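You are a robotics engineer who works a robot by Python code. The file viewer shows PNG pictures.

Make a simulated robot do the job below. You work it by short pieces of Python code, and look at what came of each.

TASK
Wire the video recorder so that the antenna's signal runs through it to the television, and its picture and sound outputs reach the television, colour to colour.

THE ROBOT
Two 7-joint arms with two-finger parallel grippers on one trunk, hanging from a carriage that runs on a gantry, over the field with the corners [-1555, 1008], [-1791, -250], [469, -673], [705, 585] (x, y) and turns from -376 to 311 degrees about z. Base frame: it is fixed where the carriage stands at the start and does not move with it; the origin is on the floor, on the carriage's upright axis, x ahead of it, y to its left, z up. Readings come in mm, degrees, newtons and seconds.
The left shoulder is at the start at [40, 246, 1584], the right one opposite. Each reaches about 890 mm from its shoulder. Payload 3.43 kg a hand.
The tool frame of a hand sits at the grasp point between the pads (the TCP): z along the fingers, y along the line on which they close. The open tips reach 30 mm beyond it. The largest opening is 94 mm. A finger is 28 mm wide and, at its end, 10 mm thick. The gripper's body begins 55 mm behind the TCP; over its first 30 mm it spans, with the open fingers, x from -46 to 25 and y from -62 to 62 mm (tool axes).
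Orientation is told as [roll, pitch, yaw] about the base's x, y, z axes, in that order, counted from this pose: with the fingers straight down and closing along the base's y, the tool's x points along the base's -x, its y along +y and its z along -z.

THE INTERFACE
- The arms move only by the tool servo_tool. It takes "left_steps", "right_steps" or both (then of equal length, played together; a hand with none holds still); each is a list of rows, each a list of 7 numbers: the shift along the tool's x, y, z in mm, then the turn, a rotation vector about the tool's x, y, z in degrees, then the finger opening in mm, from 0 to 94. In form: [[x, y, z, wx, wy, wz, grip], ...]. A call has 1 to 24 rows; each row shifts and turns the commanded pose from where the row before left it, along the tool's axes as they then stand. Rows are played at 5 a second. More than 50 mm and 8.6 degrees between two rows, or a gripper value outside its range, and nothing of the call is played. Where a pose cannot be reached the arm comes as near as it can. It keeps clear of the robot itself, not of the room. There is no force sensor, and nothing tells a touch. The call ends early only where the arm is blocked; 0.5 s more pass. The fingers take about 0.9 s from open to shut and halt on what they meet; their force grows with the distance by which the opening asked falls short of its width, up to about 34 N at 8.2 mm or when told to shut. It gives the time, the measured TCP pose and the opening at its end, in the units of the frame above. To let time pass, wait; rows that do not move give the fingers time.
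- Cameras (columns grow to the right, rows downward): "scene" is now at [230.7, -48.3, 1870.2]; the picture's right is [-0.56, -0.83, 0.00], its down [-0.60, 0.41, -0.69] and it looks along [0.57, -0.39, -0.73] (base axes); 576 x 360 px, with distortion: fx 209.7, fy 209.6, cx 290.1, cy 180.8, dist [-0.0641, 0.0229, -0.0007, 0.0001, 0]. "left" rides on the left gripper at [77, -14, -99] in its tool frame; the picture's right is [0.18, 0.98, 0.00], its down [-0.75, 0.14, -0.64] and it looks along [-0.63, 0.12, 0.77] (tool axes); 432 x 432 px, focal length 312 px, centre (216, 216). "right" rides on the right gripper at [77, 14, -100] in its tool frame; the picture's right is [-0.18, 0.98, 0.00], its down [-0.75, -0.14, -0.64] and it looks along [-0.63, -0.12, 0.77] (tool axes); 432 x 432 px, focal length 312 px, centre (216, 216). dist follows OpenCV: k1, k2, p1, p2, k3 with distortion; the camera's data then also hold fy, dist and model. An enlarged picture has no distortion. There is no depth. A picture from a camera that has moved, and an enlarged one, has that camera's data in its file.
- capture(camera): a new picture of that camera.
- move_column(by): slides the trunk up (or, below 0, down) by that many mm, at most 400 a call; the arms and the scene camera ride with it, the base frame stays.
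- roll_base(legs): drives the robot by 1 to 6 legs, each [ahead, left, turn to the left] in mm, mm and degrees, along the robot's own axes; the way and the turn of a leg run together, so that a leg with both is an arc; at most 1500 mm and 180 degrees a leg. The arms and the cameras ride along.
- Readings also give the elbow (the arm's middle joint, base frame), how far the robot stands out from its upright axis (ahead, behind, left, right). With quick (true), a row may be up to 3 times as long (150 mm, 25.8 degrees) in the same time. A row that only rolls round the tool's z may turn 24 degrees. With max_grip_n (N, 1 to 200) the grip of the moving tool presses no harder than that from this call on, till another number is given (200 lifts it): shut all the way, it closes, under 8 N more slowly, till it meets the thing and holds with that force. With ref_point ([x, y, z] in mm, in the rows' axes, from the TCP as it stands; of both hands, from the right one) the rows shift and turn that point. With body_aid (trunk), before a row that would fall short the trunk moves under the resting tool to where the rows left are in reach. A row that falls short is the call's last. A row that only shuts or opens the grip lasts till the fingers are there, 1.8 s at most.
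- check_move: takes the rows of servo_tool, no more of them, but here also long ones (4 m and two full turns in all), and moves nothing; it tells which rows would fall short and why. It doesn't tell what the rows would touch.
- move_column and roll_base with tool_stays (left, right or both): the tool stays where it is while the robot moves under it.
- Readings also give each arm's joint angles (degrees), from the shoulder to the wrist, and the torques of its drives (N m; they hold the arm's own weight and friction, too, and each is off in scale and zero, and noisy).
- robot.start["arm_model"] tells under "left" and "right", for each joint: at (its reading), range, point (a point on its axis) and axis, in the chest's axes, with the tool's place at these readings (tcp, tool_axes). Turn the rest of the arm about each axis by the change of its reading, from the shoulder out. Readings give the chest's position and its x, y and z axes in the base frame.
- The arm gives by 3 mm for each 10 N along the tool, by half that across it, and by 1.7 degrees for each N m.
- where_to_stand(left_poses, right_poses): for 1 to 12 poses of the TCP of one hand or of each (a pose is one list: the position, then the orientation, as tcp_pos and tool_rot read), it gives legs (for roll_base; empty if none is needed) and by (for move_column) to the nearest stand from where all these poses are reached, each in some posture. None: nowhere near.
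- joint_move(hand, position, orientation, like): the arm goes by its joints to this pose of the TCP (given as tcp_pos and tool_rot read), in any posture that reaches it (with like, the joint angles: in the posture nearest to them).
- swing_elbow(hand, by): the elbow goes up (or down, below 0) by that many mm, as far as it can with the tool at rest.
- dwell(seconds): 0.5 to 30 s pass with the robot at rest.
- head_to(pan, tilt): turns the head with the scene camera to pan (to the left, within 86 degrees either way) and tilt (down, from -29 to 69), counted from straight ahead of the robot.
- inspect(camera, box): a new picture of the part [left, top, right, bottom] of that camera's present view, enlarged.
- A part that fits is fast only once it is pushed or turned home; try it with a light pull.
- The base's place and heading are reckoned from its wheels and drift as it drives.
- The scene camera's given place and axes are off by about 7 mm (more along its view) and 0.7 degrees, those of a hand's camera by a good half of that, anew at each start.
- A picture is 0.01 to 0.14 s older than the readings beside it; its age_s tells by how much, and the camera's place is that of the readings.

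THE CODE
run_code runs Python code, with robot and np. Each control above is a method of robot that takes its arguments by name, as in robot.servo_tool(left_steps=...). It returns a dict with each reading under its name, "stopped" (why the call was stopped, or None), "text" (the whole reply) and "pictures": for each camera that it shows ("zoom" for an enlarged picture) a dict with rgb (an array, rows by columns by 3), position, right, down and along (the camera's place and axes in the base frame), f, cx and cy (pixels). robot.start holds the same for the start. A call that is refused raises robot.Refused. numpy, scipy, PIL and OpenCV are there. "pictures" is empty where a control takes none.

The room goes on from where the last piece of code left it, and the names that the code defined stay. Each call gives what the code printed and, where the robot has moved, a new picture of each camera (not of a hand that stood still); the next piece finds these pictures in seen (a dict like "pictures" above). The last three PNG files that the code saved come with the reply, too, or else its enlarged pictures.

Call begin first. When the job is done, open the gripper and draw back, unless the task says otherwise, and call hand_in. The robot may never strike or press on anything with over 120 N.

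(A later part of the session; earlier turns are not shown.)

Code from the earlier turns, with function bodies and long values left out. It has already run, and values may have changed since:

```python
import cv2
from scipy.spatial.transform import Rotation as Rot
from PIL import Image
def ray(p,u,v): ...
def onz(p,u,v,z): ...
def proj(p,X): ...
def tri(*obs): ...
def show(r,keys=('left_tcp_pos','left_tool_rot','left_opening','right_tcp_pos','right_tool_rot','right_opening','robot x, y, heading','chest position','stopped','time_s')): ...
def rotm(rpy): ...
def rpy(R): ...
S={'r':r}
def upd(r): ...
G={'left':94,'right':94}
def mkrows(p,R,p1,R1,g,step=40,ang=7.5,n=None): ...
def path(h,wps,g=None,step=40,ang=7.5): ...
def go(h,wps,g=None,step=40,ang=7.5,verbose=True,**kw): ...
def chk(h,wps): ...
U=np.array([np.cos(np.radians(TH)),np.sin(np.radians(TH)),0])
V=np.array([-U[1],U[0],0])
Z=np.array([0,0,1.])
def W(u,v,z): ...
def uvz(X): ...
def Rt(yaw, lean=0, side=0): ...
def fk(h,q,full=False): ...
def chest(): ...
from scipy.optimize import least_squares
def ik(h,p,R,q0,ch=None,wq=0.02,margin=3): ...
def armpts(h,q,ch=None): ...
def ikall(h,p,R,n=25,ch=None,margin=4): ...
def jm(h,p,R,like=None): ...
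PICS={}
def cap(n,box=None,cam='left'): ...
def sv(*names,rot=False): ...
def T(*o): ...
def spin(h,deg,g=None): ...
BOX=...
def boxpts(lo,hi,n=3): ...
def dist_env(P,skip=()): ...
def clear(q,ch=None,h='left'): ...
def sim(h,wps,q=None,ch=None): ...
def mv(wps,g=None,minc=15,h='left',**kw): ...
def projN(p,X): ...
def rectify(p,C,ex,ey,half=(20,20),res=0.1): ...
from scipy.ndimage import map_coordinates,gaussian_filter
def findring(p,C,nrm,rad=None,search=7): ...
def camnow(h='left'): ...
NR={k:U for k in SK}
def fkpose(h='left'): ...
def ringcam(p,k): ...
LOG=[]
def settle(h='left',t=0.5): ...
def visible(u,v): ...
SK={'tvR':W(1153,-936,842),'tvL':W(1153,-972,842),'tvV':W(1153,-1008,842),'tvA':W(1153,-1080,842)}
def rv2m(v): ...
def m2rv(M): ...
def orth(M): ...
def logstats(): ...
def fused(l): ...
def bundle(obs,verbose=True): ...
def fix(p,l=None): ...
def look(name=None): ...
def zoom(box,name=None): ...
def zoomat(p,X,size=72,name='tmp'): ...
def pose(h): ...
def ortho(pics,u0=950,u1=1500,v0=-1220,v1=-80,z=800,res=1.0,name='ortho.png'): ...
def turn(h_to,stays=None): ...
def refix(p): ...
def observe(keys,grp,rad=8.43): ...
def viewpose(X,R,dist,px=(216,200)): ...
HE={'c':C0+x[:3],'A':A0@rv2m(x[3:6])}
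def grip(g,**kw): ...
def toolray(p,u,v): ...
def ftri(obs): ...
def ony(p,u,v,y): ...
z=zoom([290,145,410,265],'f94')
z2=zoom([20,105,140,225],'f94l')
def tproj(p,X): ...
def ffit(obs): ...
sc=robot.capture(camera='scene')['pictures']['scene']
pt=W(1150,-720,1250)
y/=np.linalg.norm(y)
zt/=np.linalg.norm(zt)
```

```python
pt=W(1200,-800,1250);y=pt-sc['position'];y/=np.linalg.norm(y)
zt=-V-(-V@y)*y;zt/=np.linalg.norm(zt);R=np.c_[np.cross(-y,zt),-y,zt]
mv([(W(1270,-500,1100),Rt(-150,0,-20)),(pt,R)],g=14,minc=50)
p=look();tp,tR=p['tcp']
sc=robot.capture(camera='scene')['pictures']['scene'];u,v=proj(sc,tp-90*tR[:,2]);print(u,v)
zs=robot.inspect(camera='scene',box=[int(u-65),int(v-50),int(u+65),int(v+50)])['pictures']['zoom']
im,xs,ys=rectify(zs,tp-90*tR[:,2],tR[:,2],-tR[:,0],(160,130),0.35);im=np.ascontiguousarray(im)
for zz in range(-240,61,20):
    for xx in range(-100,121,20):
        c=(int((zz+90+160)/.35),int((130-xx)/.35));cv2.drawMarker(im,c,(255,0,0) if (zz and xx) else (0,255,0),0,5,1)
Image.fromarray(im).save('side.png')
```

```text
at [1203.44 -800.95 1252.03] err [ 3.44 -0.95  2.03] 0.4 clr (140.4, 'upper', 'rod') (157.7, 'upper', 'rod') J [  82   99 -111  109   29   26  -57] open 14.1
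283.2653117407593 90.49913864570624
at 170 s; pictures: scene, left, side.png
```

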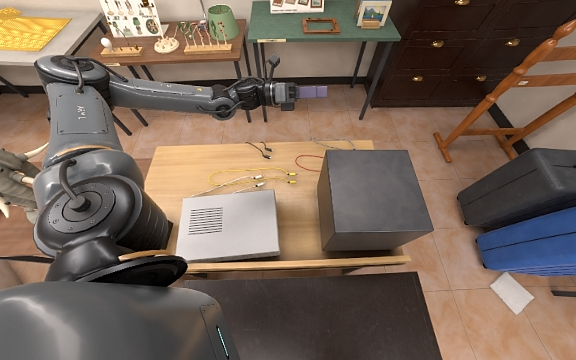

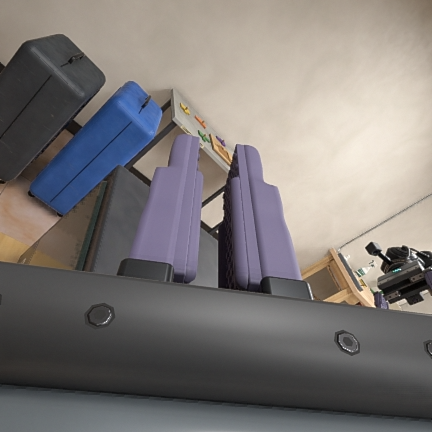

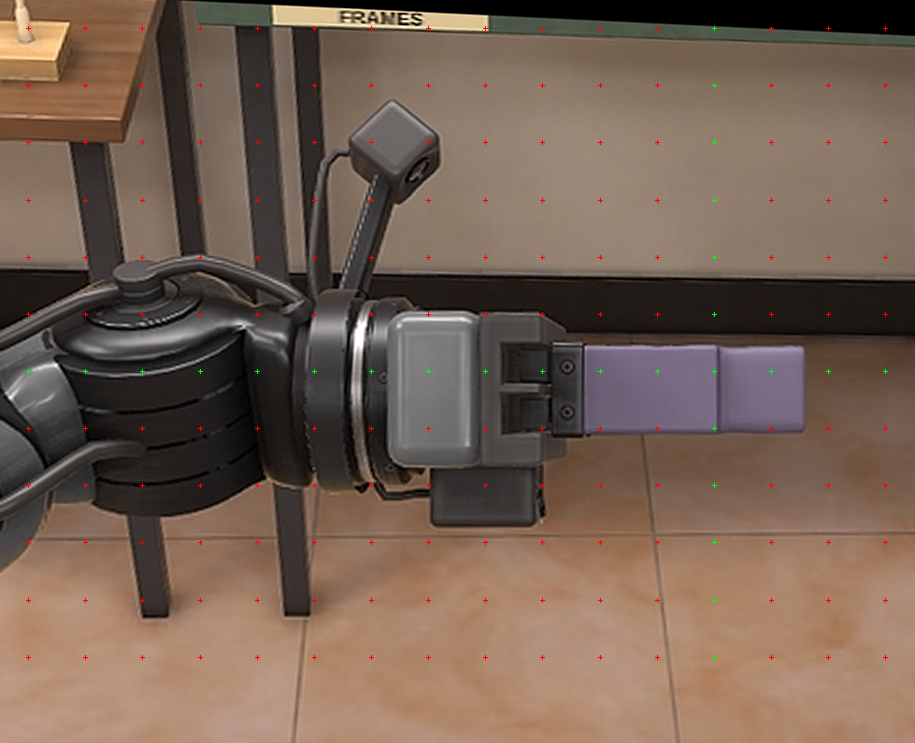

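```python
HB=np.r_[boxpts([-26,-62,-112],[26,62,-55],4),boxpts([-46,-30,-100],[-26,30,-60],3),boxpts([-37,-37,-145],[37,37,-112],3),boxpts([58,-32,-130],[97,4,-95])]
BOX['vcr']=([820,-668,790],[1098,-295,894])
Xw=W(1180,-598,805)
views=[(Xw,Rt(-100,0,0),230,(216,150)),(Xw,Rt(-175,25,0),200,(216,120)),(Xw,Rt(-180,-20,0),210,(216,170))]
first=[(W(1260,-560,1100),Rt(-130,0,-10))]
ims=[]
for i,(X,R,d,px) in enumerate(views):
    if mv(first+[viewpose(X,R,d,px)],g=94,minc=20):
        first=[];p=look(f'w{i}');ims.append(zoomat(p,X,130,f'w{i}z')['rgb'])
Image.fromarray(np.hstack(ims)).save('w.png')
```

```text
at [1178.79 -563.77  916.24] err [0.78 1.24 1.63] 0.3 clr (77.0, 'hand', 'vcr') (78.9, 'hand', 'vcr') J [ 53  91 -92 104 -52  -9  63] open 94.1
at [1143.82 -595.5   886.05] err [-0.01  0.1  -1.96] 0.3 clr (27.9, 'hand', 'vcr') (25.4, 'hand', 'vcr') J [  52   82 -102  115  -43  -49    0] open 94.1
at [1241.38 -590.83  872.55] err [-0.05 -1.07 -1.07] 0.5 clr (62.2, 'hand', 'vcr') (116.8, 'hand', 'table') J [ 58  69 -98  60 -64  25 -38] open 94.1
at 181 s; pictures: scene, left, w.png
```

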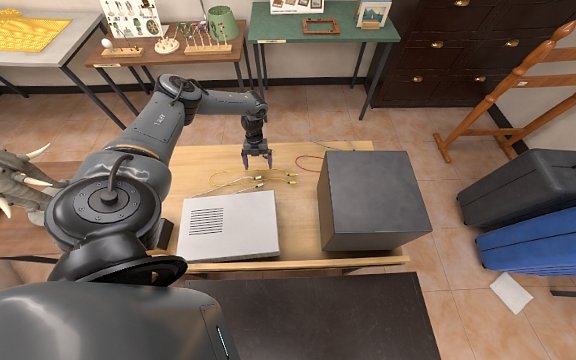

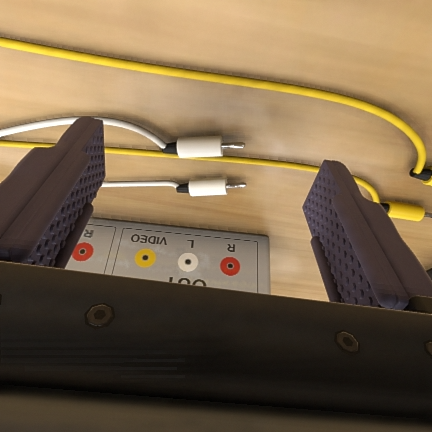

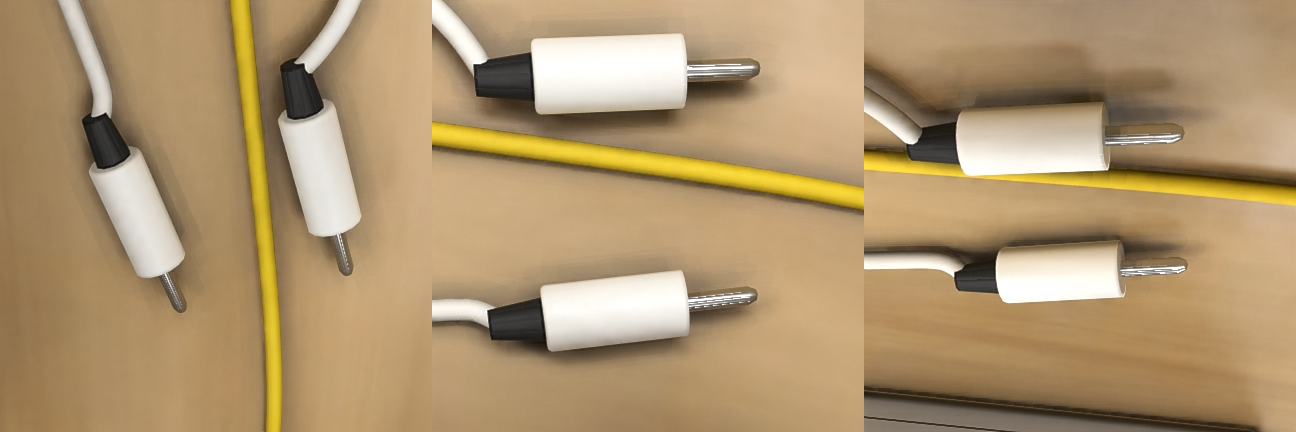

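```python
def axis_of(az,el): 
    az,el=np.radians(az),np.radians(el);return np.cos(el)*(np.cos(az)*U+np.sin(az)*V)+np.sin(el)*Z
def perp(a,F,cam):
    e1=cam-F;e1=e1-(e1@a)*a;dd=np.linalg.norm(e1);e1/=dd;return e1,np.cross(a,e1),dd
def samples(F,a,D,cam):
    # returns list of (part, s-code, phi) and 3D points with tangents
    rb,lb,rp,lp=D[:4];e1,e2,dd=perp(a,F,cam);P=[];Tn=[];part=[]
    def add(s,r,phi,t,pt): 
        P.append(F+s*a+r*(np.cos(phi)*e1+np.sin(phi)*e2));Tn.append(t);part.append(pt)
    for sg in (1,-1):
        ph=sg*np.arccos(rb/dd)
        for k in np.linspace(0.06,0.94,14): add(-lb*k,rb,ph,a,0)
        ph=sg*np.arccos(rp/dd)
        for k in np.linspace(0.1,0.72,8): add(lp*k,rp,ph,a,1)
    for ph in np.radians(np.linspace(-72,72,13)):
        t=-np.sin(ph)*e1+np.cos(ph)*e2
        sc=(cam-F)@a
        add(0,rb-0.15,ph if sc<0 else np.pi-ph,t if sc<0 else -np.sin(np.pi-ph)*e1+np.cos(np.pi-ph)*e2,2)
        add(-lb,rb-0.15,ph if sc>-lb else np.pi-ph,t if sc>-lb else -np.sin(np.pi-ph)*e1+np.cos(np.pi-ph)*e2,3)
    # tip: sphere of radius rt
    rt=D[4];c=F+(lp-rt)*a;vd=(c-cam)/np.linalg.norm(c-cam);f1=a-(a@vd)*vd;f1/=np.linalg.norm(f1);f2=np.cross(vd,f1)
    for ph in np.radians([-30,-15,0,15,30]):
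        P.append(c+rt*(np.cos(ph)*f1+np.sin(ph)*f2));Tn.append(-np.sin(ph)*f1+np.cos(ph)*f2);part.append(4)
    return np.array(P),np.array(Tn),np.array(part)
def hidden(P,part,F,a,D,cam,lr=10,rr=4.6):
    # occlusion by barrel (for pin and tip) and by relief/pin (for rims)
    ts=np.linspace(0.3,32,64);d=cam-P;d/=np.linalg.norm(d,axis=1,keepdims=True)
    Q=P[:,None]+ts[None,:,None]*d[:,None]-F;s=Q@a;r=np.linalg.norm(Q-s[...,None]*a,axis=-1)
    hb=((s<0.6)&(s>-D[1])&(r<D[0]+0.6)).any(1)&((part==1)|(part==4))
    hr=(((s<-D[1])&(s>-D[1]-lr)&(r<rr+0.3))|((s>0)&(s<D[3])&(r<D[2]+0.4))).any(1)&((part==2)|(part==3))
    return hb|hr
def fingerhid(P,pic,opening,m=0.6):
    tp,R=pic['tcp'];Pt=(P-tp)@R;c=(pic['position']-tp)@R
    ts=np.linspace(0.01,0.9,180);Q=Pt[:,None]+ts[None,:,None]*(c-Pt)[:,None]
    y=np.abs(Q[...,1])-opening/2
    return ((np.abs(Q[...,0])<15+m)&(Q[...,2]<30+m)&(y>-m-np.where(Q[...,2]<10,0.8,0))&(y<np.where(Q[...,2]<2,16,11))).any(1)
def edges(pic,P,Tn,w):
    uv=projN(pic,P);t=projN(pic,P+0.1*Tn)-uv;t/=np.linalg.norm(t,axis=1,keepdims=True);n=np.c_[-t[:,1],t[:,0]]
    if '_g' not in pic: pic['_g']=[gaussian_filter(pic['rgb'][...,k].astype(float),0.8) for k in range(3)]
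    ds=np.arange(-w-1,w+1.01,0.25);prof=0
    for o in (-1.5,0,1.5):
        xy=uv[:,None]+ds[None,:,None]*n[:,None]+o*t[:,None]
        prof=prof+np.stack([map_coordinates(g,[xy[...,1],xy[...,0]],order=1,mode='nearest') for g in pic['_g']],-1)/3
    gr=np.linalg.norm(np.gradient(prof,axis=1),axis=-1)*4;sc=gr*np.exp(-0.5*(ds/(w*0.9))**2)
    k=np.clip(np.argmax(sc,1),4,len(ds)-5);idx=k[:,None]+np.arange(-4,5);gw=np.take_along_axis(gr,idx,1);gw=np.clip(gw-0.6*gw.max(1,keepdims=True),0,None)+1e-9
    dd=(gw*ds[idx]).sum(1)/gw.sum(1);H,Wd=pic['rgb'].shape[:2]
    ok=(gr[np.arange(len(P)),k]>3)&(uv[:,0]>2)&(uv[:,0]<Wd-3)&(uv[:,1]>2)&(uv[:,1]<H-3)
    return uv+dd[:,None]*n,n,ok
def fitplug(pics,F,az,el,D,freeD=False,prior=None,opening=None,ws=(1.6,1.0,0.6,0.4,0.3),camshift=False,draw=None,pw=(1,.5,1,1,.7)):
    x=np.r_[F,az,el,D,np.zeros(3*len(pics))];x0=x.copy()
    for wmm in ws:
        E=[]
        for i,p in enumerate(pics):
            F_,a_=x[:3]+x[10+3*i:13+3*i],axis_of(*x[3:5]);P,Tn,part=samples(F_,a_,x[5:10],p['position'])
            sc=p['f']/np.linalg.norm(F_-p['position']);e,n,ok=edges(p,P,Tn,max(2,wmm*sc));ok&=~hidden(P,part,F_,a_,x[5:10],p['position'])
            if opening is not None: ok&=~fingerhid(P,p,opening)
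            E.append((e,n,ok,sc,part))
        def f(x,prior_on=True):
            res=[]
            for i,(p,(e,n,ok,sc,part)) in enumerate(zip(pics,E)):
                P,_,_=samples(x[:3]+x[10+3*i:13+3*i],axis_of(*x[3:5]),x[5:10],p['position'])
                r_=(((projN(p,P)-e)*n).sum(1)/sc/0.06*np.array(pw)[part])[ok];res.append(np.sign(r_)*np.sqrt(2*np.log1p(r_**2/2)))
            if prior_on:
                res.append((x[5:10]-x0[5:10])/(np.array([2,5,1,3,.3]) if freeD else 1e-3));res.append(x[10:]/(0.5 if camshift else 1e-3))
                res.append((x[:5]-x0[:5])/np.array([8,8,8,15,15]))
                if prior is not None: res.append(np.atleast_1d(prior(x[:3],axis_of(*x[3:5]))))
            return np.concatenate(res)
        s=least_squares(f,x,max_nfev=25,x_scale=np.r_[np.ones(5),np.ones(5)*(1 if freeD else 1e-3),np.ones(3*len(pics))*(1 if camshift else 1e-3)]);x=s.x
    sd=np.sqrt(np.diag(np.linalg.inv(s.jac.T@s.jac)));r_=f(x,False)
    if draw:
        ims=[]
        for i,(p,(e,n,ok,sc,part)) in enumerate(zip(pics,E)):
            im=cv2.resize(p['rgb'],None,fx=1.5,fy=1.5,interpolation=cv2.INTER_CUBIC);P,_,_=samples(x[:3]+x[10+3*i:13+3*i],axis_of(*x[3:5]),x[5:10],p['position'])
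            for q,e_,o in zip(projN(p,P),e,ok):
                cv2.circle(im,tuple(int(round(k*1.5+.25)) for k in q),1,(0,255,0) if o else (0,120,255),-1)
                if o and np.linalg.norm(e_-q)/sc>0.15: cv2.circle(im,tuple(int(round(k*1.5+.25)) for k in e_),1,(255,0,255),-1)
            ims.append(im)
        Image.fromarray(np.hstack(ims)).save(draw)
    return dict(F=x[:3],az=x[3],el=x[4],a=axis_of(*x[3:5]),D=x[5:10],sd=sd[:10],n=len(r_),inl=(np.abs(r_)<1.7).mean(),shift=x[10:])
def azel(d): d=uvz(d);return np.degrees(np.arctan2(d[1],d[0])),np.degrees(np.arcsin(d[2]/np.linalg.norm(d)))
wp=[PICS[f'w{i}z'] for i in range(3)]
for nm,tips,rears in [('in',[(183,311),(758-432,294),(1188-864,264)],[(95,119),(489-432,325),(956-864,278)]),('out',[(348,274),(760-432,66),(1185-864,132)],[(292,63),(476-432,80),(908-864,150)])]:
    t_,e1=tri(*[(p,*uv) for p,uv in zip(wp,tips)]);b_,e2=tri(*[(p,*uv) for p,uv in zip(wp,rears)]);print(uvz(t_),e1,uvz(b_),e2,np.linalg.norm(t_-b_))
    a=(t_-b_)/np.linalg.norm(t_-b_)
    f=fitplug(wp,t_-12.5*a,*azel(a),[6.3,26,1.8,12.5,1.5],freeD=True,camshift=True,draw=f'fit{nm}.png');print(uvz(f['F']),f)
```

```text
[1172.34 -621.83  806.65] [0.56 0.79 0.37] [1154.9  -575.01  807.26] [0.85 0.93 0.29] 49.968422423905665
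[1167.92 -609.72  806.63] {'F': array([1035.83, -814.16,  806.63]), 'az': np.float64(-69.2155555839021), 'el': np.float64(0.373804002783873), 'a': array([ 0.18, -0.98,  0.01]), 'D': array([ 5.97, 25.74,  1.47, 13.86,  1.49]), 'sd': array([0.36, 0.32, 0.61, 0.07, 0.11, 0.02, 0.08, 0.03, 0.06, 0.23]), 'n': 180, 'inl': np.float64(0.9444444444444444), 'shift': array([-0.07,  0.19, -0.75, -0.3 , -0.93,  0.1 ,  0.37,  0.74,  0.65])}
[1209.9  -611.35  806.8 ] [0.44 0.79 0.49] [1194.36 -563.63  807.67] [0.58 0.54 0.15] 50.18895175594825
[1205.73 -599.02  806.87] {'F': array([1074.96, -810.6 ,  806.87]), 'az': np.float64(-72.4293180382761), 'el': np.float64(-0.1458939826816355), 'a': array([ 0.12, -0.99, -0.  ]), 'D': array([ 5.95, 25.84,  1.65, 13.91,  1.48]), 'sd': array([0.31, 0.32, 0.6 , 0.04, 0.1 , 0.02, 0.08, 0.02, 0.06, 0.22]), 'n': 179, 'inl': np.float64(0.9553072625698324), 'shift': array([ 0.46,  0.23, -0.64, -0.39, -0.85,  0.83, -0.08,  0.63, -0.2 ])}
at 181 s; pictures: fitin.png, fitout.png
```

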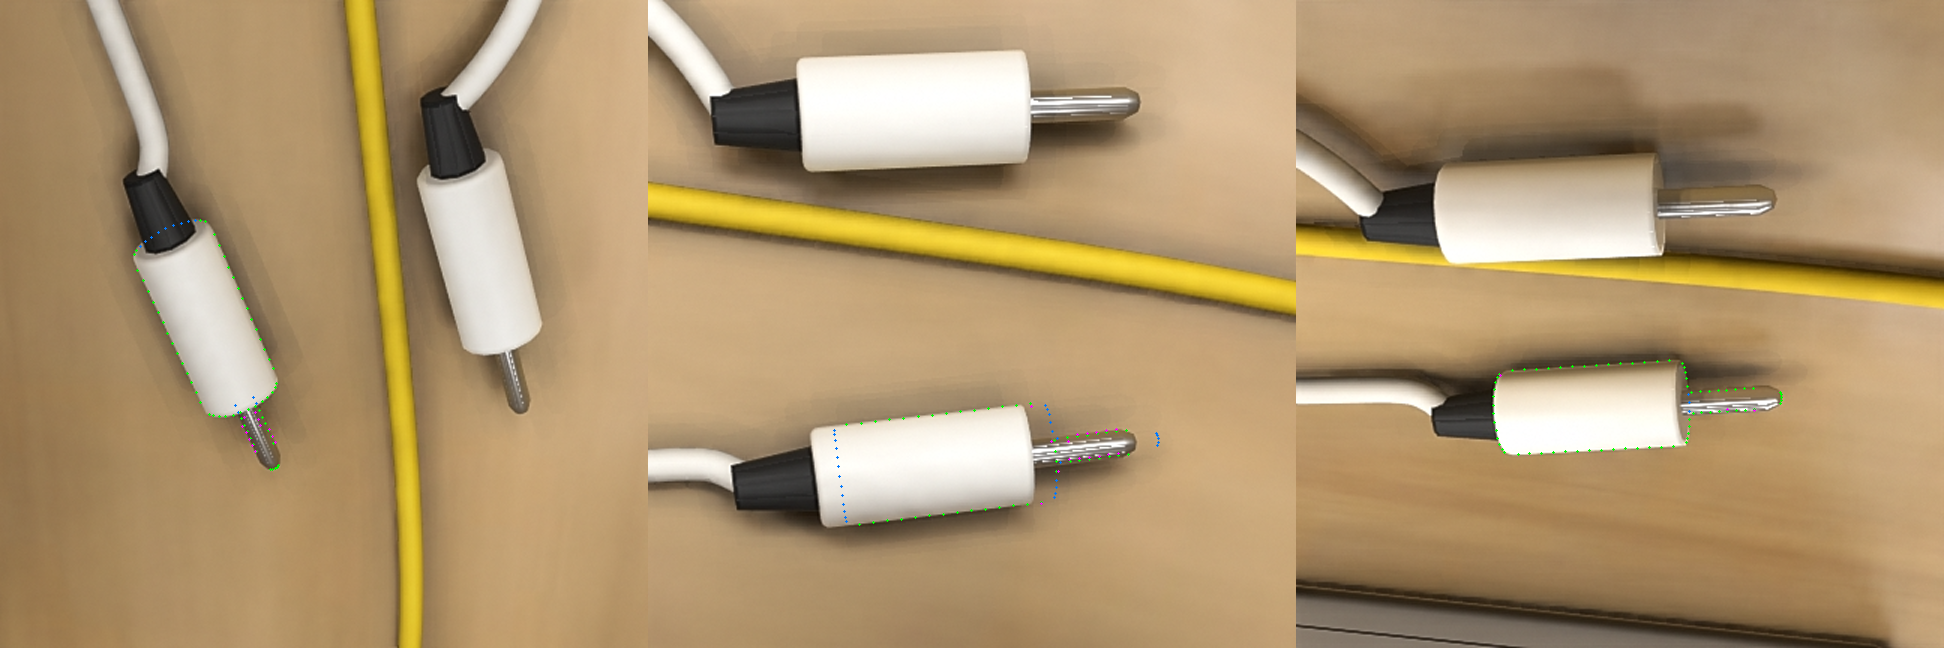

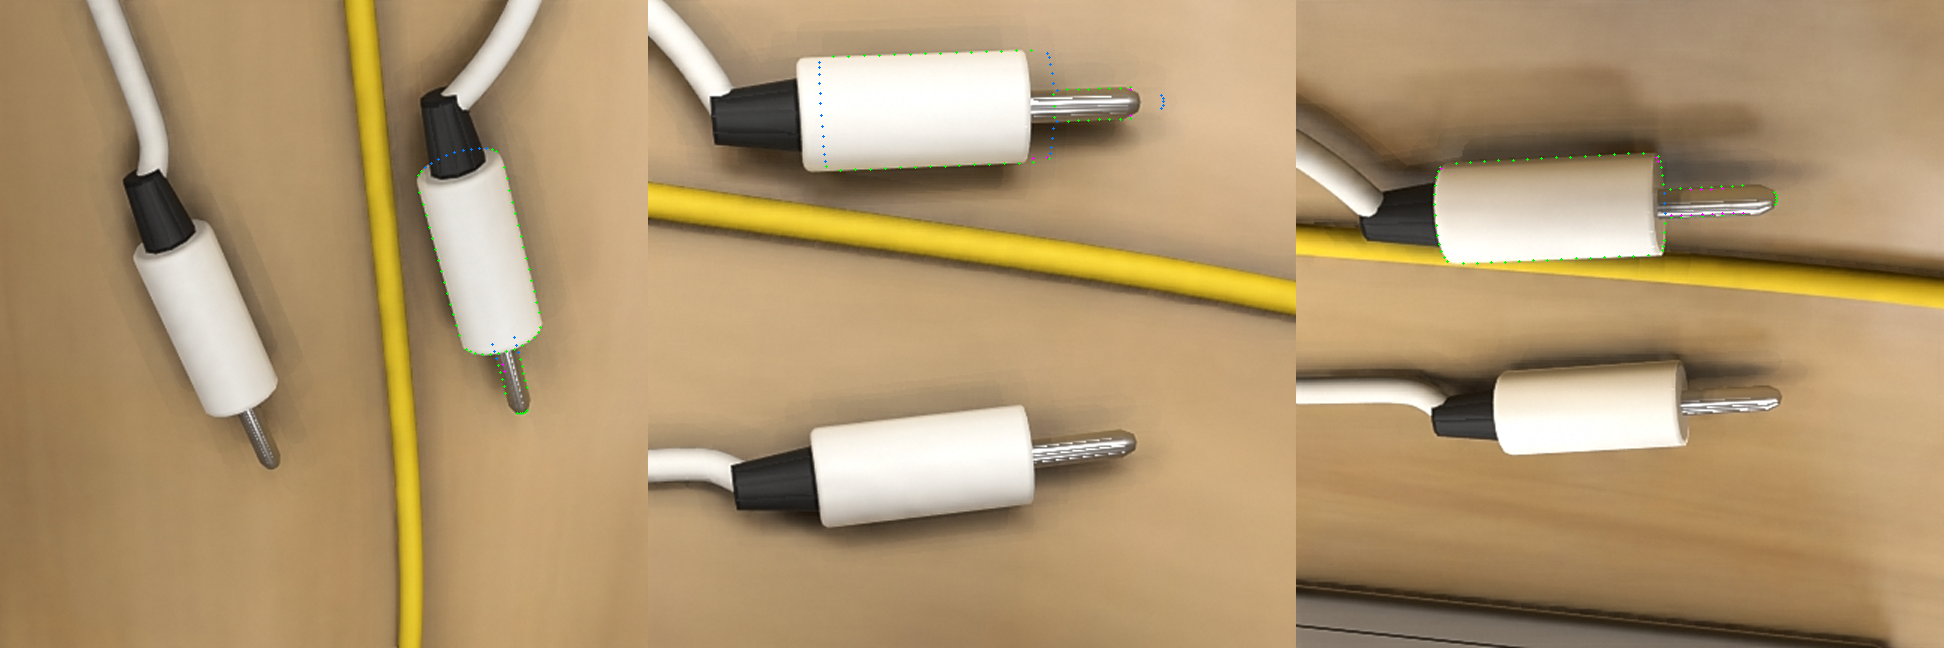

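```python
DRCA=np.array([6,26,1.65,14,1.5]);ZT=800.7
def graspR(a,lean,side=0):
    a=a/np.linalg.norm(a);up=Z-(Z@a)*a;up/=np.linalg.norm(up)
    up=Rot.from_rotvec(a*np.radians(side)).apply(up);t=np.radians(lean)
    z=-up*np.cos(t)+a*np.sin(t);x=-a*np.cos(t)-up*np.sin(t);return np.c_[x,np.cross(z,x),z]
def graspF(lean,depth,marg=2.5):
    # barrel front centre in the tool frame
    t=np.radians(lean);a=np.array([-np.cos(t),0,np.sin(t)]);up=np.array([-np.sin(t),0,-np.cos(t)])
    return np.array([14,0,30.])+a*(28*np.cos(t)+marg)+up*depth,a
def lowest(p,R,g):
    P=np.array([[x,y,30] for x in (-14,14) for y in (g/2,-g/2,g/2+8,-g/2-8)]);return (p+P@R.T)[:,2].min()-ZT
def seeplug(pl,D,size=96,opening=None,draw='fit.png',ws=(2.0,1.3,0.8,0.5,0.3),zs=0.6):
    p=look();zp=zoomat(p,pl['F']-8*pl['a'],size,'last');z0_=ZT+D[0]
    f=fitplug([zp],pl['F'],*azel(pl['a']),D,prior=lambda F,a:[(F[2]-z0_)/zs,a[2]/0.01],opening=opening,draw=draw,ws=ws)
    tp,R=zp['tcp'];f['Ft']=R.T@(f['F']-tp);f['at']=R.T@f['a']
    print('plug',uvz(f['F']),'az %.1f el %.1f'%(f['az'],f['el']),'n',f['n'],'inl %.2f'%f['inl'],'sd',f['sd'][:5],'tool',f['Ft'],f['at']);return f
def step(dw,dR=None,g=None,**kw):
    # world shift (and world rotation about the TCP) relative to the commanded pose
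    p,R=fused(LOG[-1]) if LOG[-1]['q']==S['r']['left_joint angles'] else pose('left')
    if g is not None:G['left']=g
    rows=mkrows(p,R,p+dw,R if dR is None else dR@R,G['left'],kw.pop('step',20),5)
    r=upd(robot.servo_tool(left_steps=rows,**kw))
    if r['stopped'] or 'short' in r['text']: print('!!',r['stopped'],[l for l in r['text'].split('\n') if 'short' in l or 'block' in l])
    return r
def stepto(p1,R1,**kw):
    p,R=fused(LOG[-1]);print('step',uvz(p1-p),m2rv(R1@R.T));return step(p1-p,R1@R.T,**kw)
pl=dict(F=W(1167.9,-609.7,806.7),a=axis_of(-69.2,0))
for sd_ in (8,-8): print(uvz(graspR(pl['a'],0,sd_)[:,2]))
```

```text
[ 0.13  0.05 -0.99]
[-0.13 -0.05 -0.99]
at 181 s; pictures: none, as the robot has not moved
```

```python
BOX['vcr']=([820,-668,790],[1094,-295,894])
def pickpose(pl,lean,side,depth,h,marg=2.5):
    a=pl['a'].copy();a[2]=0;a/=np.linalg.norm(a);R=graspR(a,lean,side);Ft,at=graspF(lean,depth,marg)
    return pl['F']-R@Ft+h*Z,R
p1,R1=pickpose(pl,0,-5,3.8,0);print(uvz(p1),lowest(p1,R1,19))
mv([(p1+60*Z+10*U,R1),(p1+16*Z,R1)],g=40,minc=3)
pl=seeplug(pl,DRCA,opening=40)
```

```text
[1164.18 -593.46  832.8 ] 0.6892346491673607
at [1165.71 -593.68  849.75] err [ 1.53 -0.21  0.95] 0.0 clr (16.9, 'hand', 'vcr') (18.5, 'hand', 'vcr') J [ 43  80 -89  93 -45  -4  92] open 39.9
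plug [1167.8  -609.12  806.31] az -69.4 el -0.3 n 60 inl 0.98 sd [0.03 0.12 0.18 0.07 0.22] tool [-15.86   1.14  43.16] [-1.   -0.    0.01]
at 185 s; pictures: scene, left, fit.png
```

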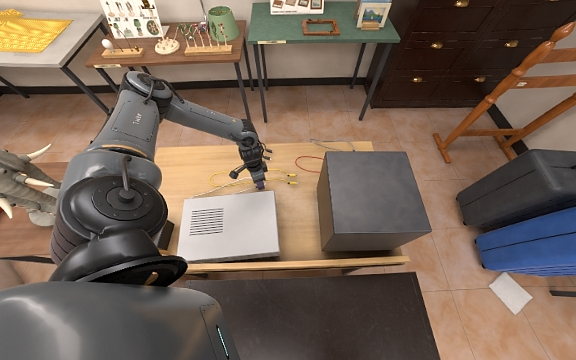

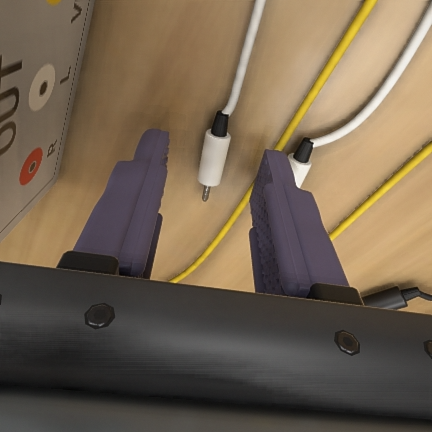

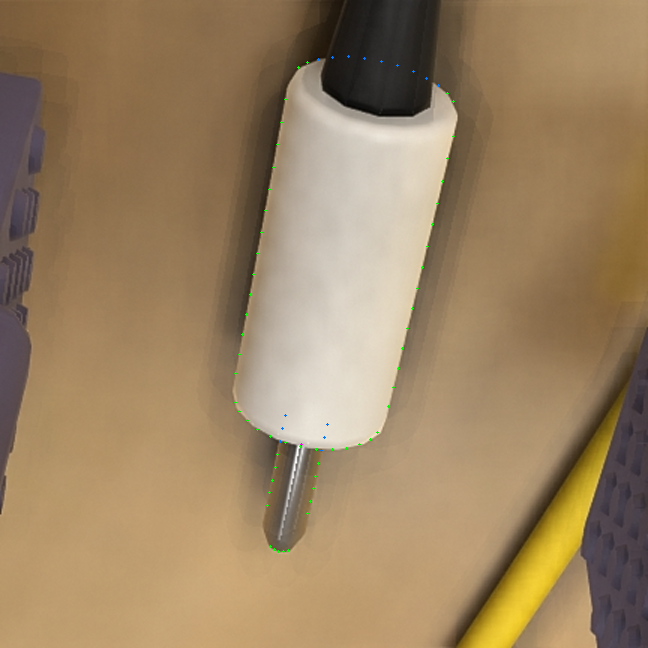

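```python
p1,R1=pickpose(pl,0,-5,3.8,4)
grip(20);look();stepto(p1,R1)
pl=seeplug(pl,DRCA,size=120,opening=20)
p1,R1=pickpose(pl,0,-5,3.8,0);stepto(p1,R1)
pl=seeplug(pl,DRCA,size=120,opening=20);print(graspF(0,3.8))
```

```text
step [ -0.42  -0.34 -12.75] [ 0.04 -0.05 -0.13]
plug [1168.33 -608.01  806.38] az -69.4 el -0.5 n 58 inl 0.98 sd [0.03 0.13 0.17 0.07 0.21] tool [-16.04   0.8   29.98] [-1.   -0.    0.01]
step [ 0.29  0.6  -3.84] [ 0.   -0.06 -0.15]
plug [1167.67 -608.12  806.25] az -69.4 el -0.5 n 58 inl 0.98 sd [0.03 0.12 0.15 0.07 0.2 ] tool [-17.05  -0.2   26.95] [-1.   -0.    0.01]
(array([-16.5,   0. ,  26.2]), array([-1.,  0.,  0.]))
at 189 s; pictures: scene, left, fit.png
```

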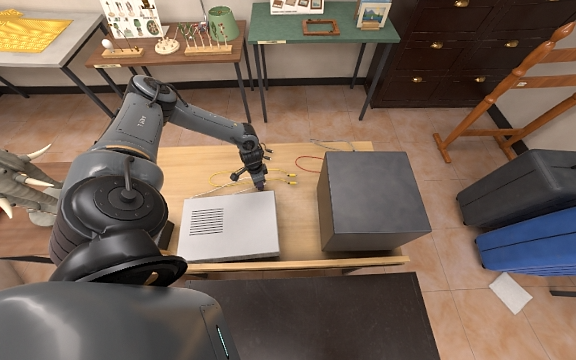

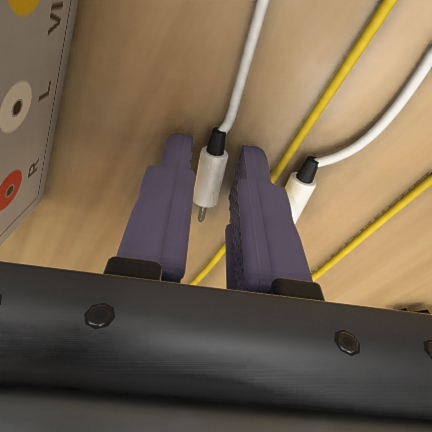

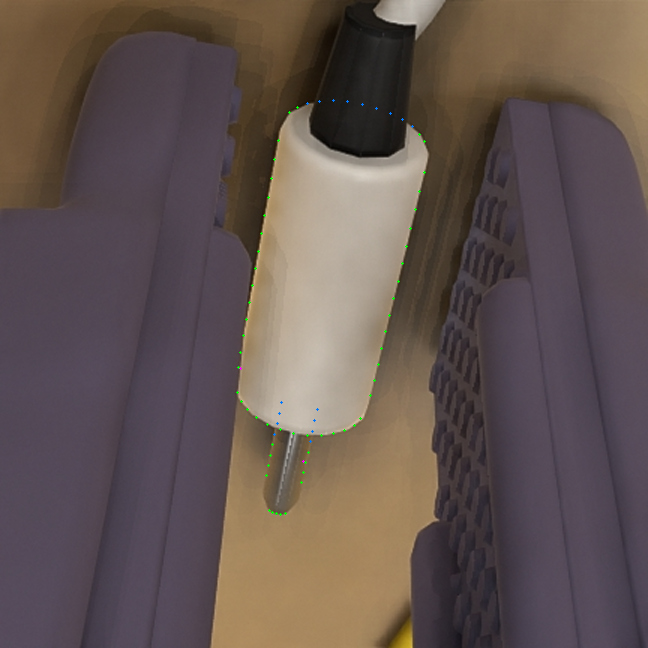

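```python
step(-0.9*Z)
pl=seeplug(pl,DRCA,size=120,opening=20)
print(grip(0))
H={}
def seeheld(D,size=130,draw='held.png',sg=0.5,ws=(1.2,0.8,0.5,0.3),p=None,quiet=False):
    p=look() if p is None else p
    tp,R=p['tcp'];F=tp+R@H['Ft'];a=R@H['at'];zp=zoomat(p,F-10*a,size,'held')
    ct=H['Ft']-H['s']*H['at'];o=S['r']['left_opening']
    def pr(F,a):
        Ft=R.T@(F-tp);at=R.T@a;c=Ft-H['s']*at
        return [(c[0]-ct[0])/sg,(c[2]-ct[2])/sg,(c[1]-0.3)/0.4,at[1]/0.01]
    f=fitplug([zp],F,*azel(a),D,prior=pr,opening=2*D[0],draw=draw,ws=ws)
    H['Ft']=R.T@(f['F']-tp);H['at']=R.T@f['a']
    if not quiet:print('held',H['Ft'],'pitch %.1f yaw %.1f'%(np.degrees(np.arctan2(H['at'][2],-H['at'][0])),np.degrees(np.arcsin(H['at'][1]))),'tip',H['Ft']+D[3]*H['at'],'n',f['n'],'inl %.2f'%f['inl'],'sd',f['sd'][:5],'open',o)
    return f
H.update(Ft=pl['Ft']*[1,0,1],at=pl['at']*[1,0,1],s=14)
seeheld(DRCA,draw='held0.png')
step(25*Z);seeheld(DRCA)
```

```text
plug [1167.58 -608.47  805.74] az -69.3 el -0.5 n 58 inl 0.98 sd [0.03 0.12 0.16 0.07 0.2 ] tool [-17.11  -0.25  25.95] [-1.   -0.    0.01]
10.6
held [-17.27   0.58  25.76] pitch 0.1 yaw 0.2 tip [-31.27   0.63  25.77] n 10 inl 1.00 sd [0.07 0.27 0.29 0.35 0.99] open 10.6
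held [-17.25   0.6   25.76] pitch -0.0 yaw 0.2 tip [-31.25   0.65  25.76] n 10 inl 1.00 sd [0.07 0.27 0.29 0.35 1.  ] open 10.6
at 194 s; pictures: scene, left, fit.png, held0.png, held.png
```

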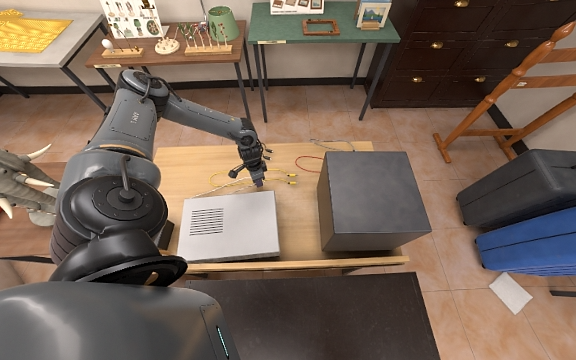

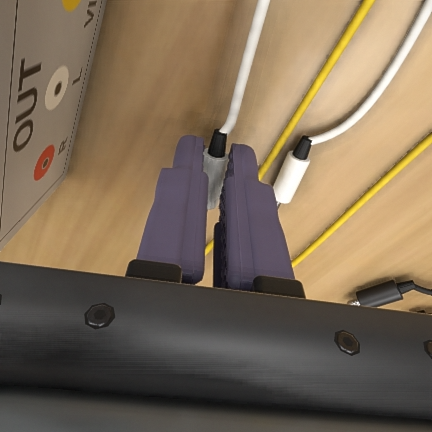

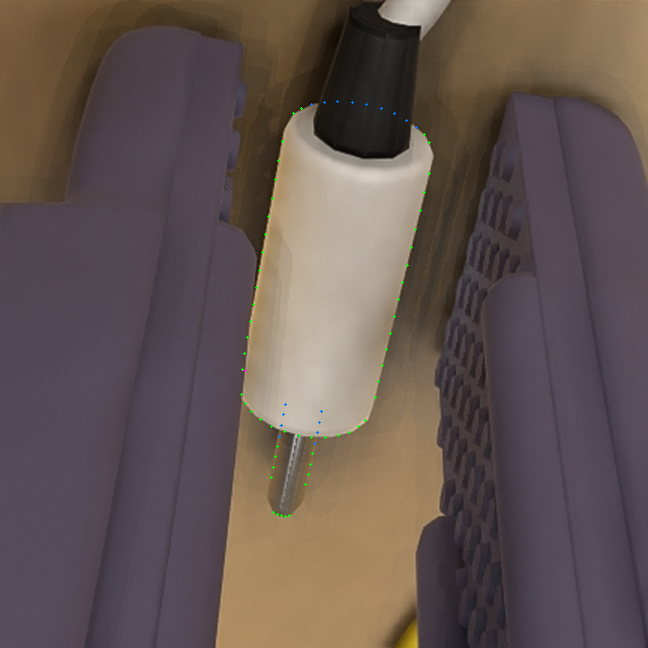

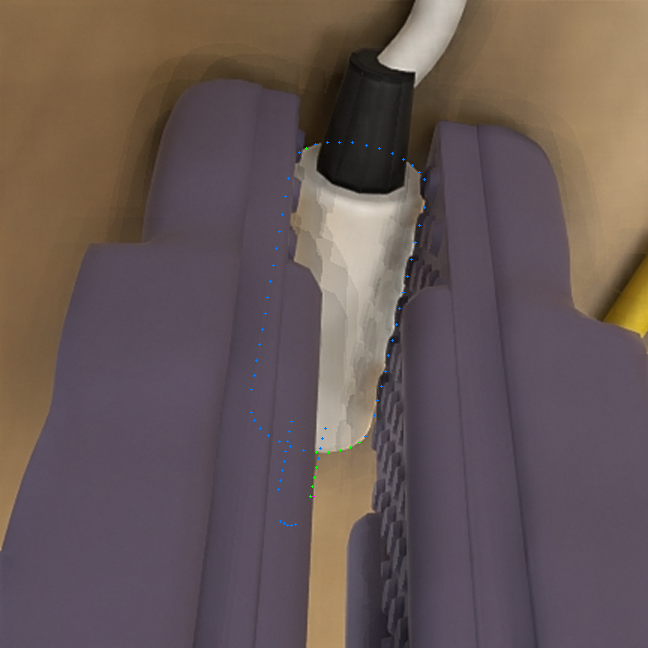

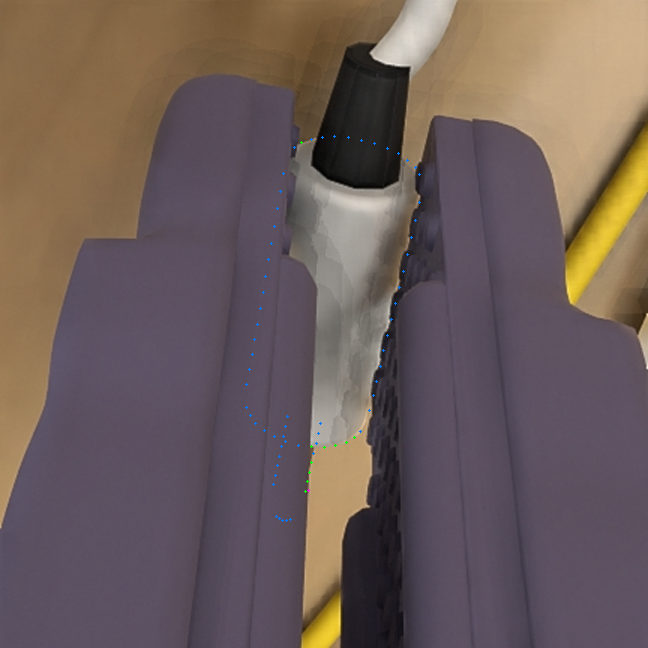

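```python
def toolFor(Fw,a,roll=0):
    # tool pose that puts the held barrel front at Fw with its axis along a
    at=H['at'];yt=np.array([0,1.,0]);yt=yt-(yt@at)*at;yt/=np.linalg.norm(yt)
    yw=graspR(a,0,roll)[:,1]
    R=np.c_[a,yw,np.cross(a,yw)]@np.c_[at,yt,np.cross(at,yt)].T
    return Fw-R@H['Ft'],R
def plugpose(k,gap,roll=0,off=np.zeros(3)):
    # gap: distance of the pin tip from the panel (negative: inserted)
    return toolFor(SK[k]+off+NR[k]*(gap+H['D'][3]),-NR[k],roll)
H['D']=DRCA;H['Ft']=np.array([-17.2,0.35,25.8]);H['at']=np.array([-1,0,0.003])
HREF=PICS['held']
p1,R1=plugpose('vL',15);p,R=pose('left');print(uvz(p1))
mv([(p1+25*U+15*Z,R),(p1+25*U+15*Z,R1),(p1,R1)],minc=8,ang=6)
p=look();zoom([120,110,320,310],'z');sv('z')
```

```text
[1139.66 -588.21  862.46]
at [1140.97 -589.82  863.43] err [ 1.31 -1.6   0.97] 0.2 clr (28.0, 'hand', 'vcr') (29.7, 'hand', 'vcr') J [ 43  82 -88 102 -46 -14 -10] open 10.6
at 199 s; pictures: scene, left, z.png
```

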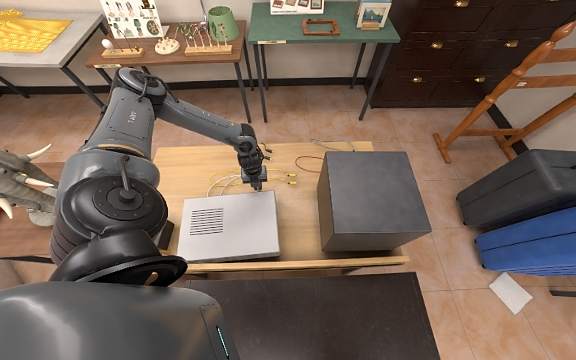

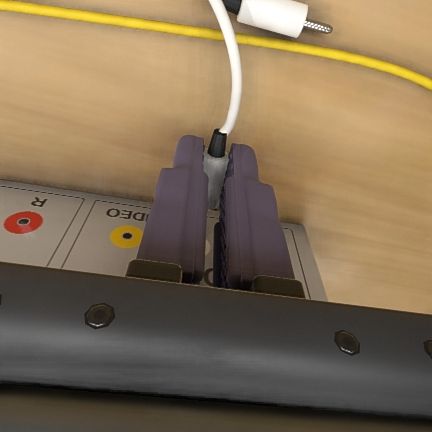

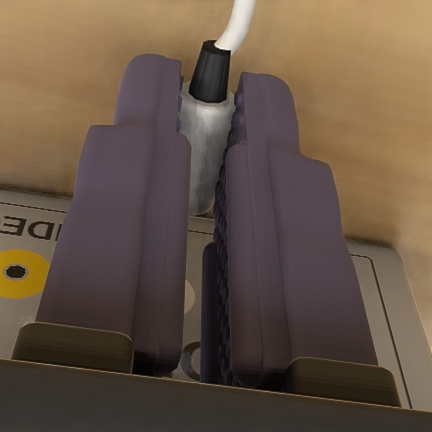

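```python
PLUGGED={}
def occl(P,pic,held=True):
    o=S['r']['left_opening'];tp,R=pic['tcp'];Pt=(P-tp)@R;c=(pic['position']-tp)@R
    ts=np.linspace(0.0,0.9,220);Q=Pt[:,None]+ts[None,:,None]*(c-Pt)[:,None];y=np.abs(Q[...,1])-o/2;x=Q[...,0];z=Q[...,2]
    h=((np.abs(x)<15.3)&(z<30.5)&(y>np.where(z<20,-1.1,-0.3))&(y<np.where(z<1,np.where(z<-40,19.5,17),11.5)))|((x<28)&(x>-28)&(z<-52)&(np.abs(Q[...,1])<64))
    if held and H.get('D') is not None:
        q=Q-H['Ft'];s=q@H['at'];r=np.linalg.norm(q-s[...,None]*H['at'],axis=-1);D=H['D']
        h|=((s<0.5)&(s>-D[1]-10)&(r<D[0]+0.5))|((s>0)&(s<D[3]+.5)&(r<D[2]+0.5))
    Qw=tp+Q@R.T
    for k,D in PLUGGED.items():
        q=Qw-SK[k];s=q@NR[k];r=np.linalg.norm(q-s[...,None]*NR[k],axis=-1);h|=((s<D[1]+12)&(r<D[0]+0.7))|((s<D[1]+50)&(r<3))
    h=h.any(1)
    d=(P-pic['position']);uv=216+312.1*np.c_[d@pic['right'],d@pic['down']]/(d@pic['along'])[:,None]
    return h|(uv[:,1]>259+0.105*uv[:,0])|(uv.min(1)<2)|(uv[:,0]>430)
def ringpts(k,rad=8.5,n=60):
    th=np.linspace(0,2*np.pi,n,endpoint=False);ex=np.cross(Z,NR[k])
    return SK[k]+rad*(np.cos(th)[:,None]*ex+np.sin(th)[:,None]*Z),-np.sin(th)[:,None]*ex+np.cos(th)[:,None]*Z
EXTRA={}
def seepanel(keys,p=None,sig=0.8,ws=(2.0,1.2,0.7,0.4),draw='panel.png',off0=np.zeros(3),maxn=3):
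    p=look() if p is None else p
    L=[]
    for k in keys:
        P,Tn=EXTRA[k] if k in EXTRA else ringpts(k)
        vis=~occl(P+off0,p)
        if vis.sum()>=6 and len(L)<maxn:
            uv=projN(p,P[vis]+off0);sz=int(max(72,np.ptp(uv,axis=0).max()+24))
            L.append((k,zoomat(p,P[vis].mean(0)+off0,min(sz,430)),P,Tn))
    x=off0.copy()
    if not L: print('no rings');return x
    for wmm in ws:
        E=[]
        for k,zp,P,Tn in L:
            sc=zp['f']/np.linalg.norm(P.mean(0)-zp['position']);e,n,ok=edges(zp,P+x,Tn,max(2,wmm*sc));E.append((e,n,ok&~occl(P+x,zp),sc))
        def f(x):
            r_=np.concatenate([(((projN(zp,P+x)-e)*n).sum(1)/sc/0.06)[ok] for (k,zp,P,Tn),(e,n,ok,sc) in zip(L,E)])
            return np.r_[np.sign(r_)*np.sqrt(2*np.log1p(r_**2/2))*0.5,(x-off0)/sig]
        s=least_squares(f,x);x=s.x
    ims=[]
    for (k,zp,P,Tn),(e,n,ok,sc) in zip(L,E):
        im=zp['rgb'].copy()
        for q,e_,o in zip(projN(zp,P+x),e,ok):
            cv2.circle(im,tuple(int(round(c)) for c in q),1,(0,255,0) if o else (0,120,255),-1)
            if o and np.linalg.norm(e_-q)/sc>0.15: cv2.circle(im,tuple(int(round(c)) for c in e_),1,(255,0,255),-1)
        ims.append(im)
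    if draw:Image.fromarray(np.hstack(ims)).save(draw)
    print('panel',[(l[0],int(e[2].sum())) for l,e in zip(L,E)],'off',uvz(x),'inl %.2f'%(np.abs(s.fun[:-3])<0.85).mean(),'sd',np.sqrt(np.diag(np.linalg.inv(s.jac.T@s.jac))))
    return x
def status(k,off):
    tp,R=fused(LOG[-1]);a=R@H['at'];tip=tp+R@H['Ft']+H['D'][3]*a;d=tip-SK[k]-off;ex=np.cross(Z,NR[k])
    out=np.array([d@NR[k],d@ex,d[2]]);print('  tip gap/side/up',out,'axis side/up deg %.1f %.1f'%(np.degrees(a@ex),np.degrees(a[2])));return out
off=seepanel(['vL','vV','iR','vR']);status('vL',off)
stepto(*plugpose('vL',5,off=off))
off=seepanel(['vL','vV','iR','vR']);status('vL',off)
z=zoomat(fix(PICS['tmp']) if False else look(),fused(LOG[-1])[0]+fused(LOG[-1])[1]@(H['Ft']-10*H['at']),130,'z');sv('z')
```

```text
panel [('vL', 16), ('vV', 25), ('iR', 45)] off [-0.37 -0.01  0.68] inl 0.86 sd [0.07 0.04 0.07]
  tip gap/side/up [16.35 -1.1   0.12] axis side/up deg 0.1 0.0
step [-11.42   0.23  -0.09] [ 0.1  -0.05  0.07]
panel [('vL', 19), ('vV', 39), ('iR', 48)] off [ 0.01 -0.44  0.41] inl 0.90 sd [0.07 0.04 0.09]
  tip gap/side/up [ 5.28 -1.21  0.36] axis side/up deg 0.0 0.0
at 201 s; pictures: scene, left, panel.png, z.png
```

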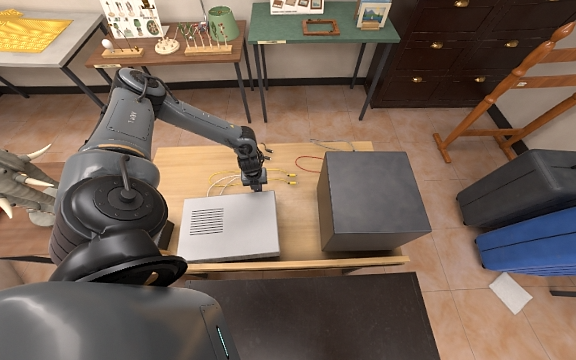

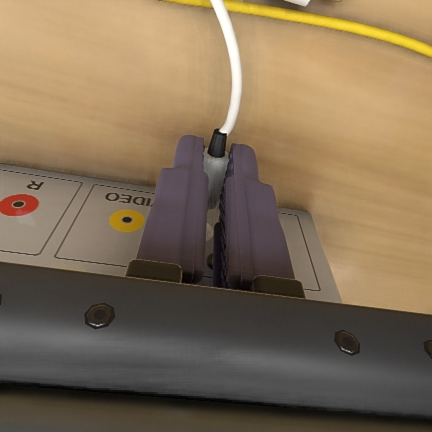

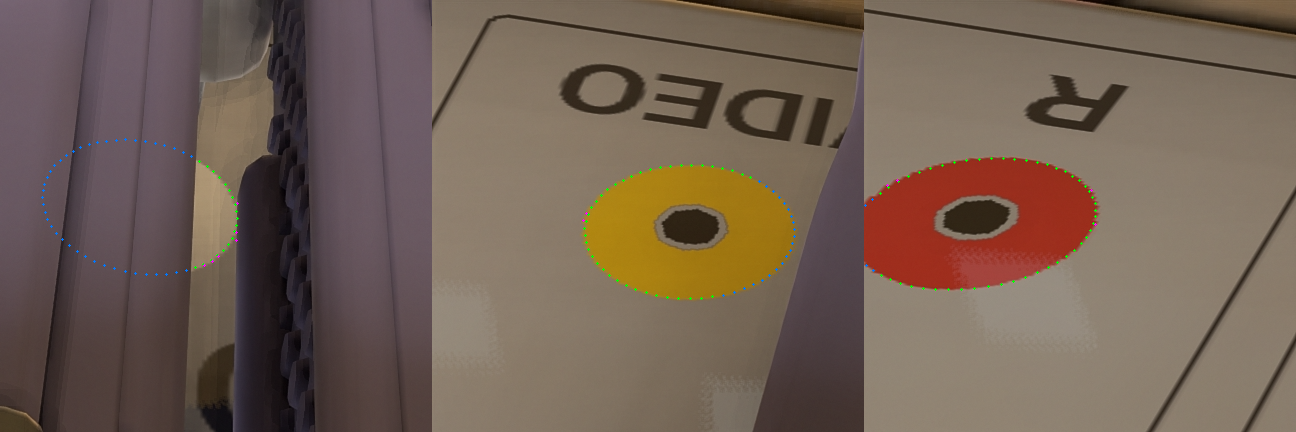

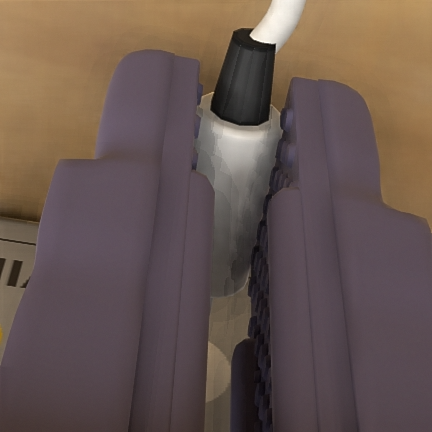

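```python
def adv(k,gap,keys,st,gain=1.0,**kw):
    ex=np.cross(Z,NR[k]);d=(gap-st[0])*NR[k]-gain*(st[1]*ex+st[2]*Z)
    r=step(d,**kw);off=seepanel(keys,off0=OFF.get(k,np.zeros(3)));st=status(k,off)
    print('  tq',S['r']['left_joint torques'],'open',S['r']['left_opening']);return st
OFF={}
def heldpic(name='z'):
    p=fix(camnow());tp,R=p['tcp'];return zoomat(p,tp+R@(H['Ft']-10*H['at']),130,name)
keys=['vL','vV','iR']
st=status('vL',off);st=adv('vL',1.5,keys,st)
if np.abs(st[1:]).max()>0.5: st=adv('vL',1.5,keys,st)
```

```text
tip gap/side/up [ 5.29 -1.24  0.36] axis side/up deg 0.0 0.0
panel [('vL', 10), ('vV', 39), ('iR', 48)] off [-0.83  0.09  0.53] inl 0.87 sd [0.11 0.07 0.14]
  tip gap/side/up [ 1.37  0.09 -0.66] axis side/up deg 0.1 0.0
  tq [8.01, 12.23, 7.45, 1.48, 0.04, -0.02, -0.06] open 10.6
panel [('vL', 10), ('vV', 39), ('iR', 48)] off [-0.92  0.1   0.49] inl 0.88 sd [0.11 0.07 0.14]
  tip gap/side/up [ 1.46  0.07 -0.62] axis side/up deg 0.1 0.0
  tq [8.03, 12.17, 7.13, 1.47, -0.01, 0.14, -0.07] open 10.6
at 203 s; pictures: scene, left, panel.png
```

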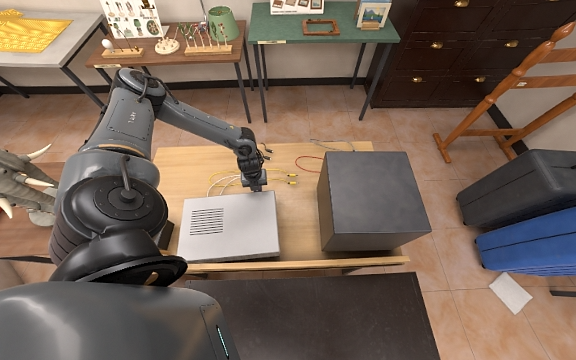

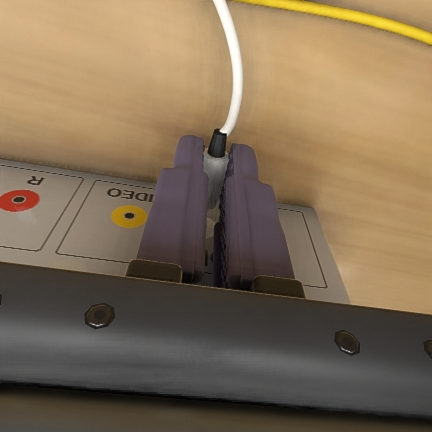

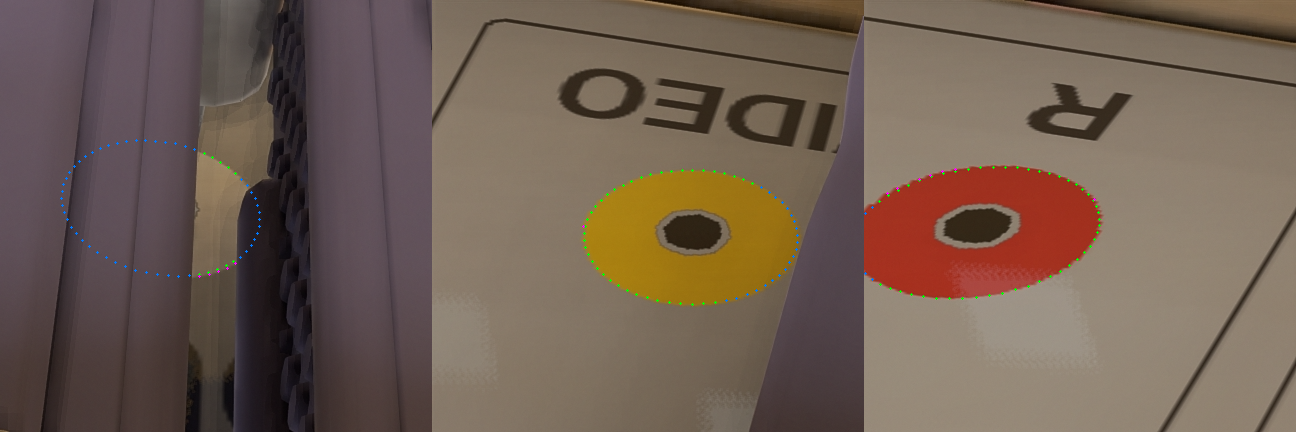

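```python
h0=heldpic('h0')
st=adv('vL',-3.5,keys,st,gain=0.3)
h1=heldpic('h1');Image.fromarray(np.hstack([h0['rgb'],h1['rgb']])).save('z.png')
```

```text
panel [('vL', 9), ('vV', 39), ('iR', 47)] off [-0.26 -0.26 -0.22] inl 0.88 sd [0.11 0.08 0.14]
  tip gap/side/up [-1.83  0.26  0.03] axis side/up deg 0.0 -0.2
  tq [7.7, 10.85, 6.41, 1.89, -0.13, 0.48, 0.01] open 10.6
at 203 s; pictures: scene, left, panel.png, z.png
```

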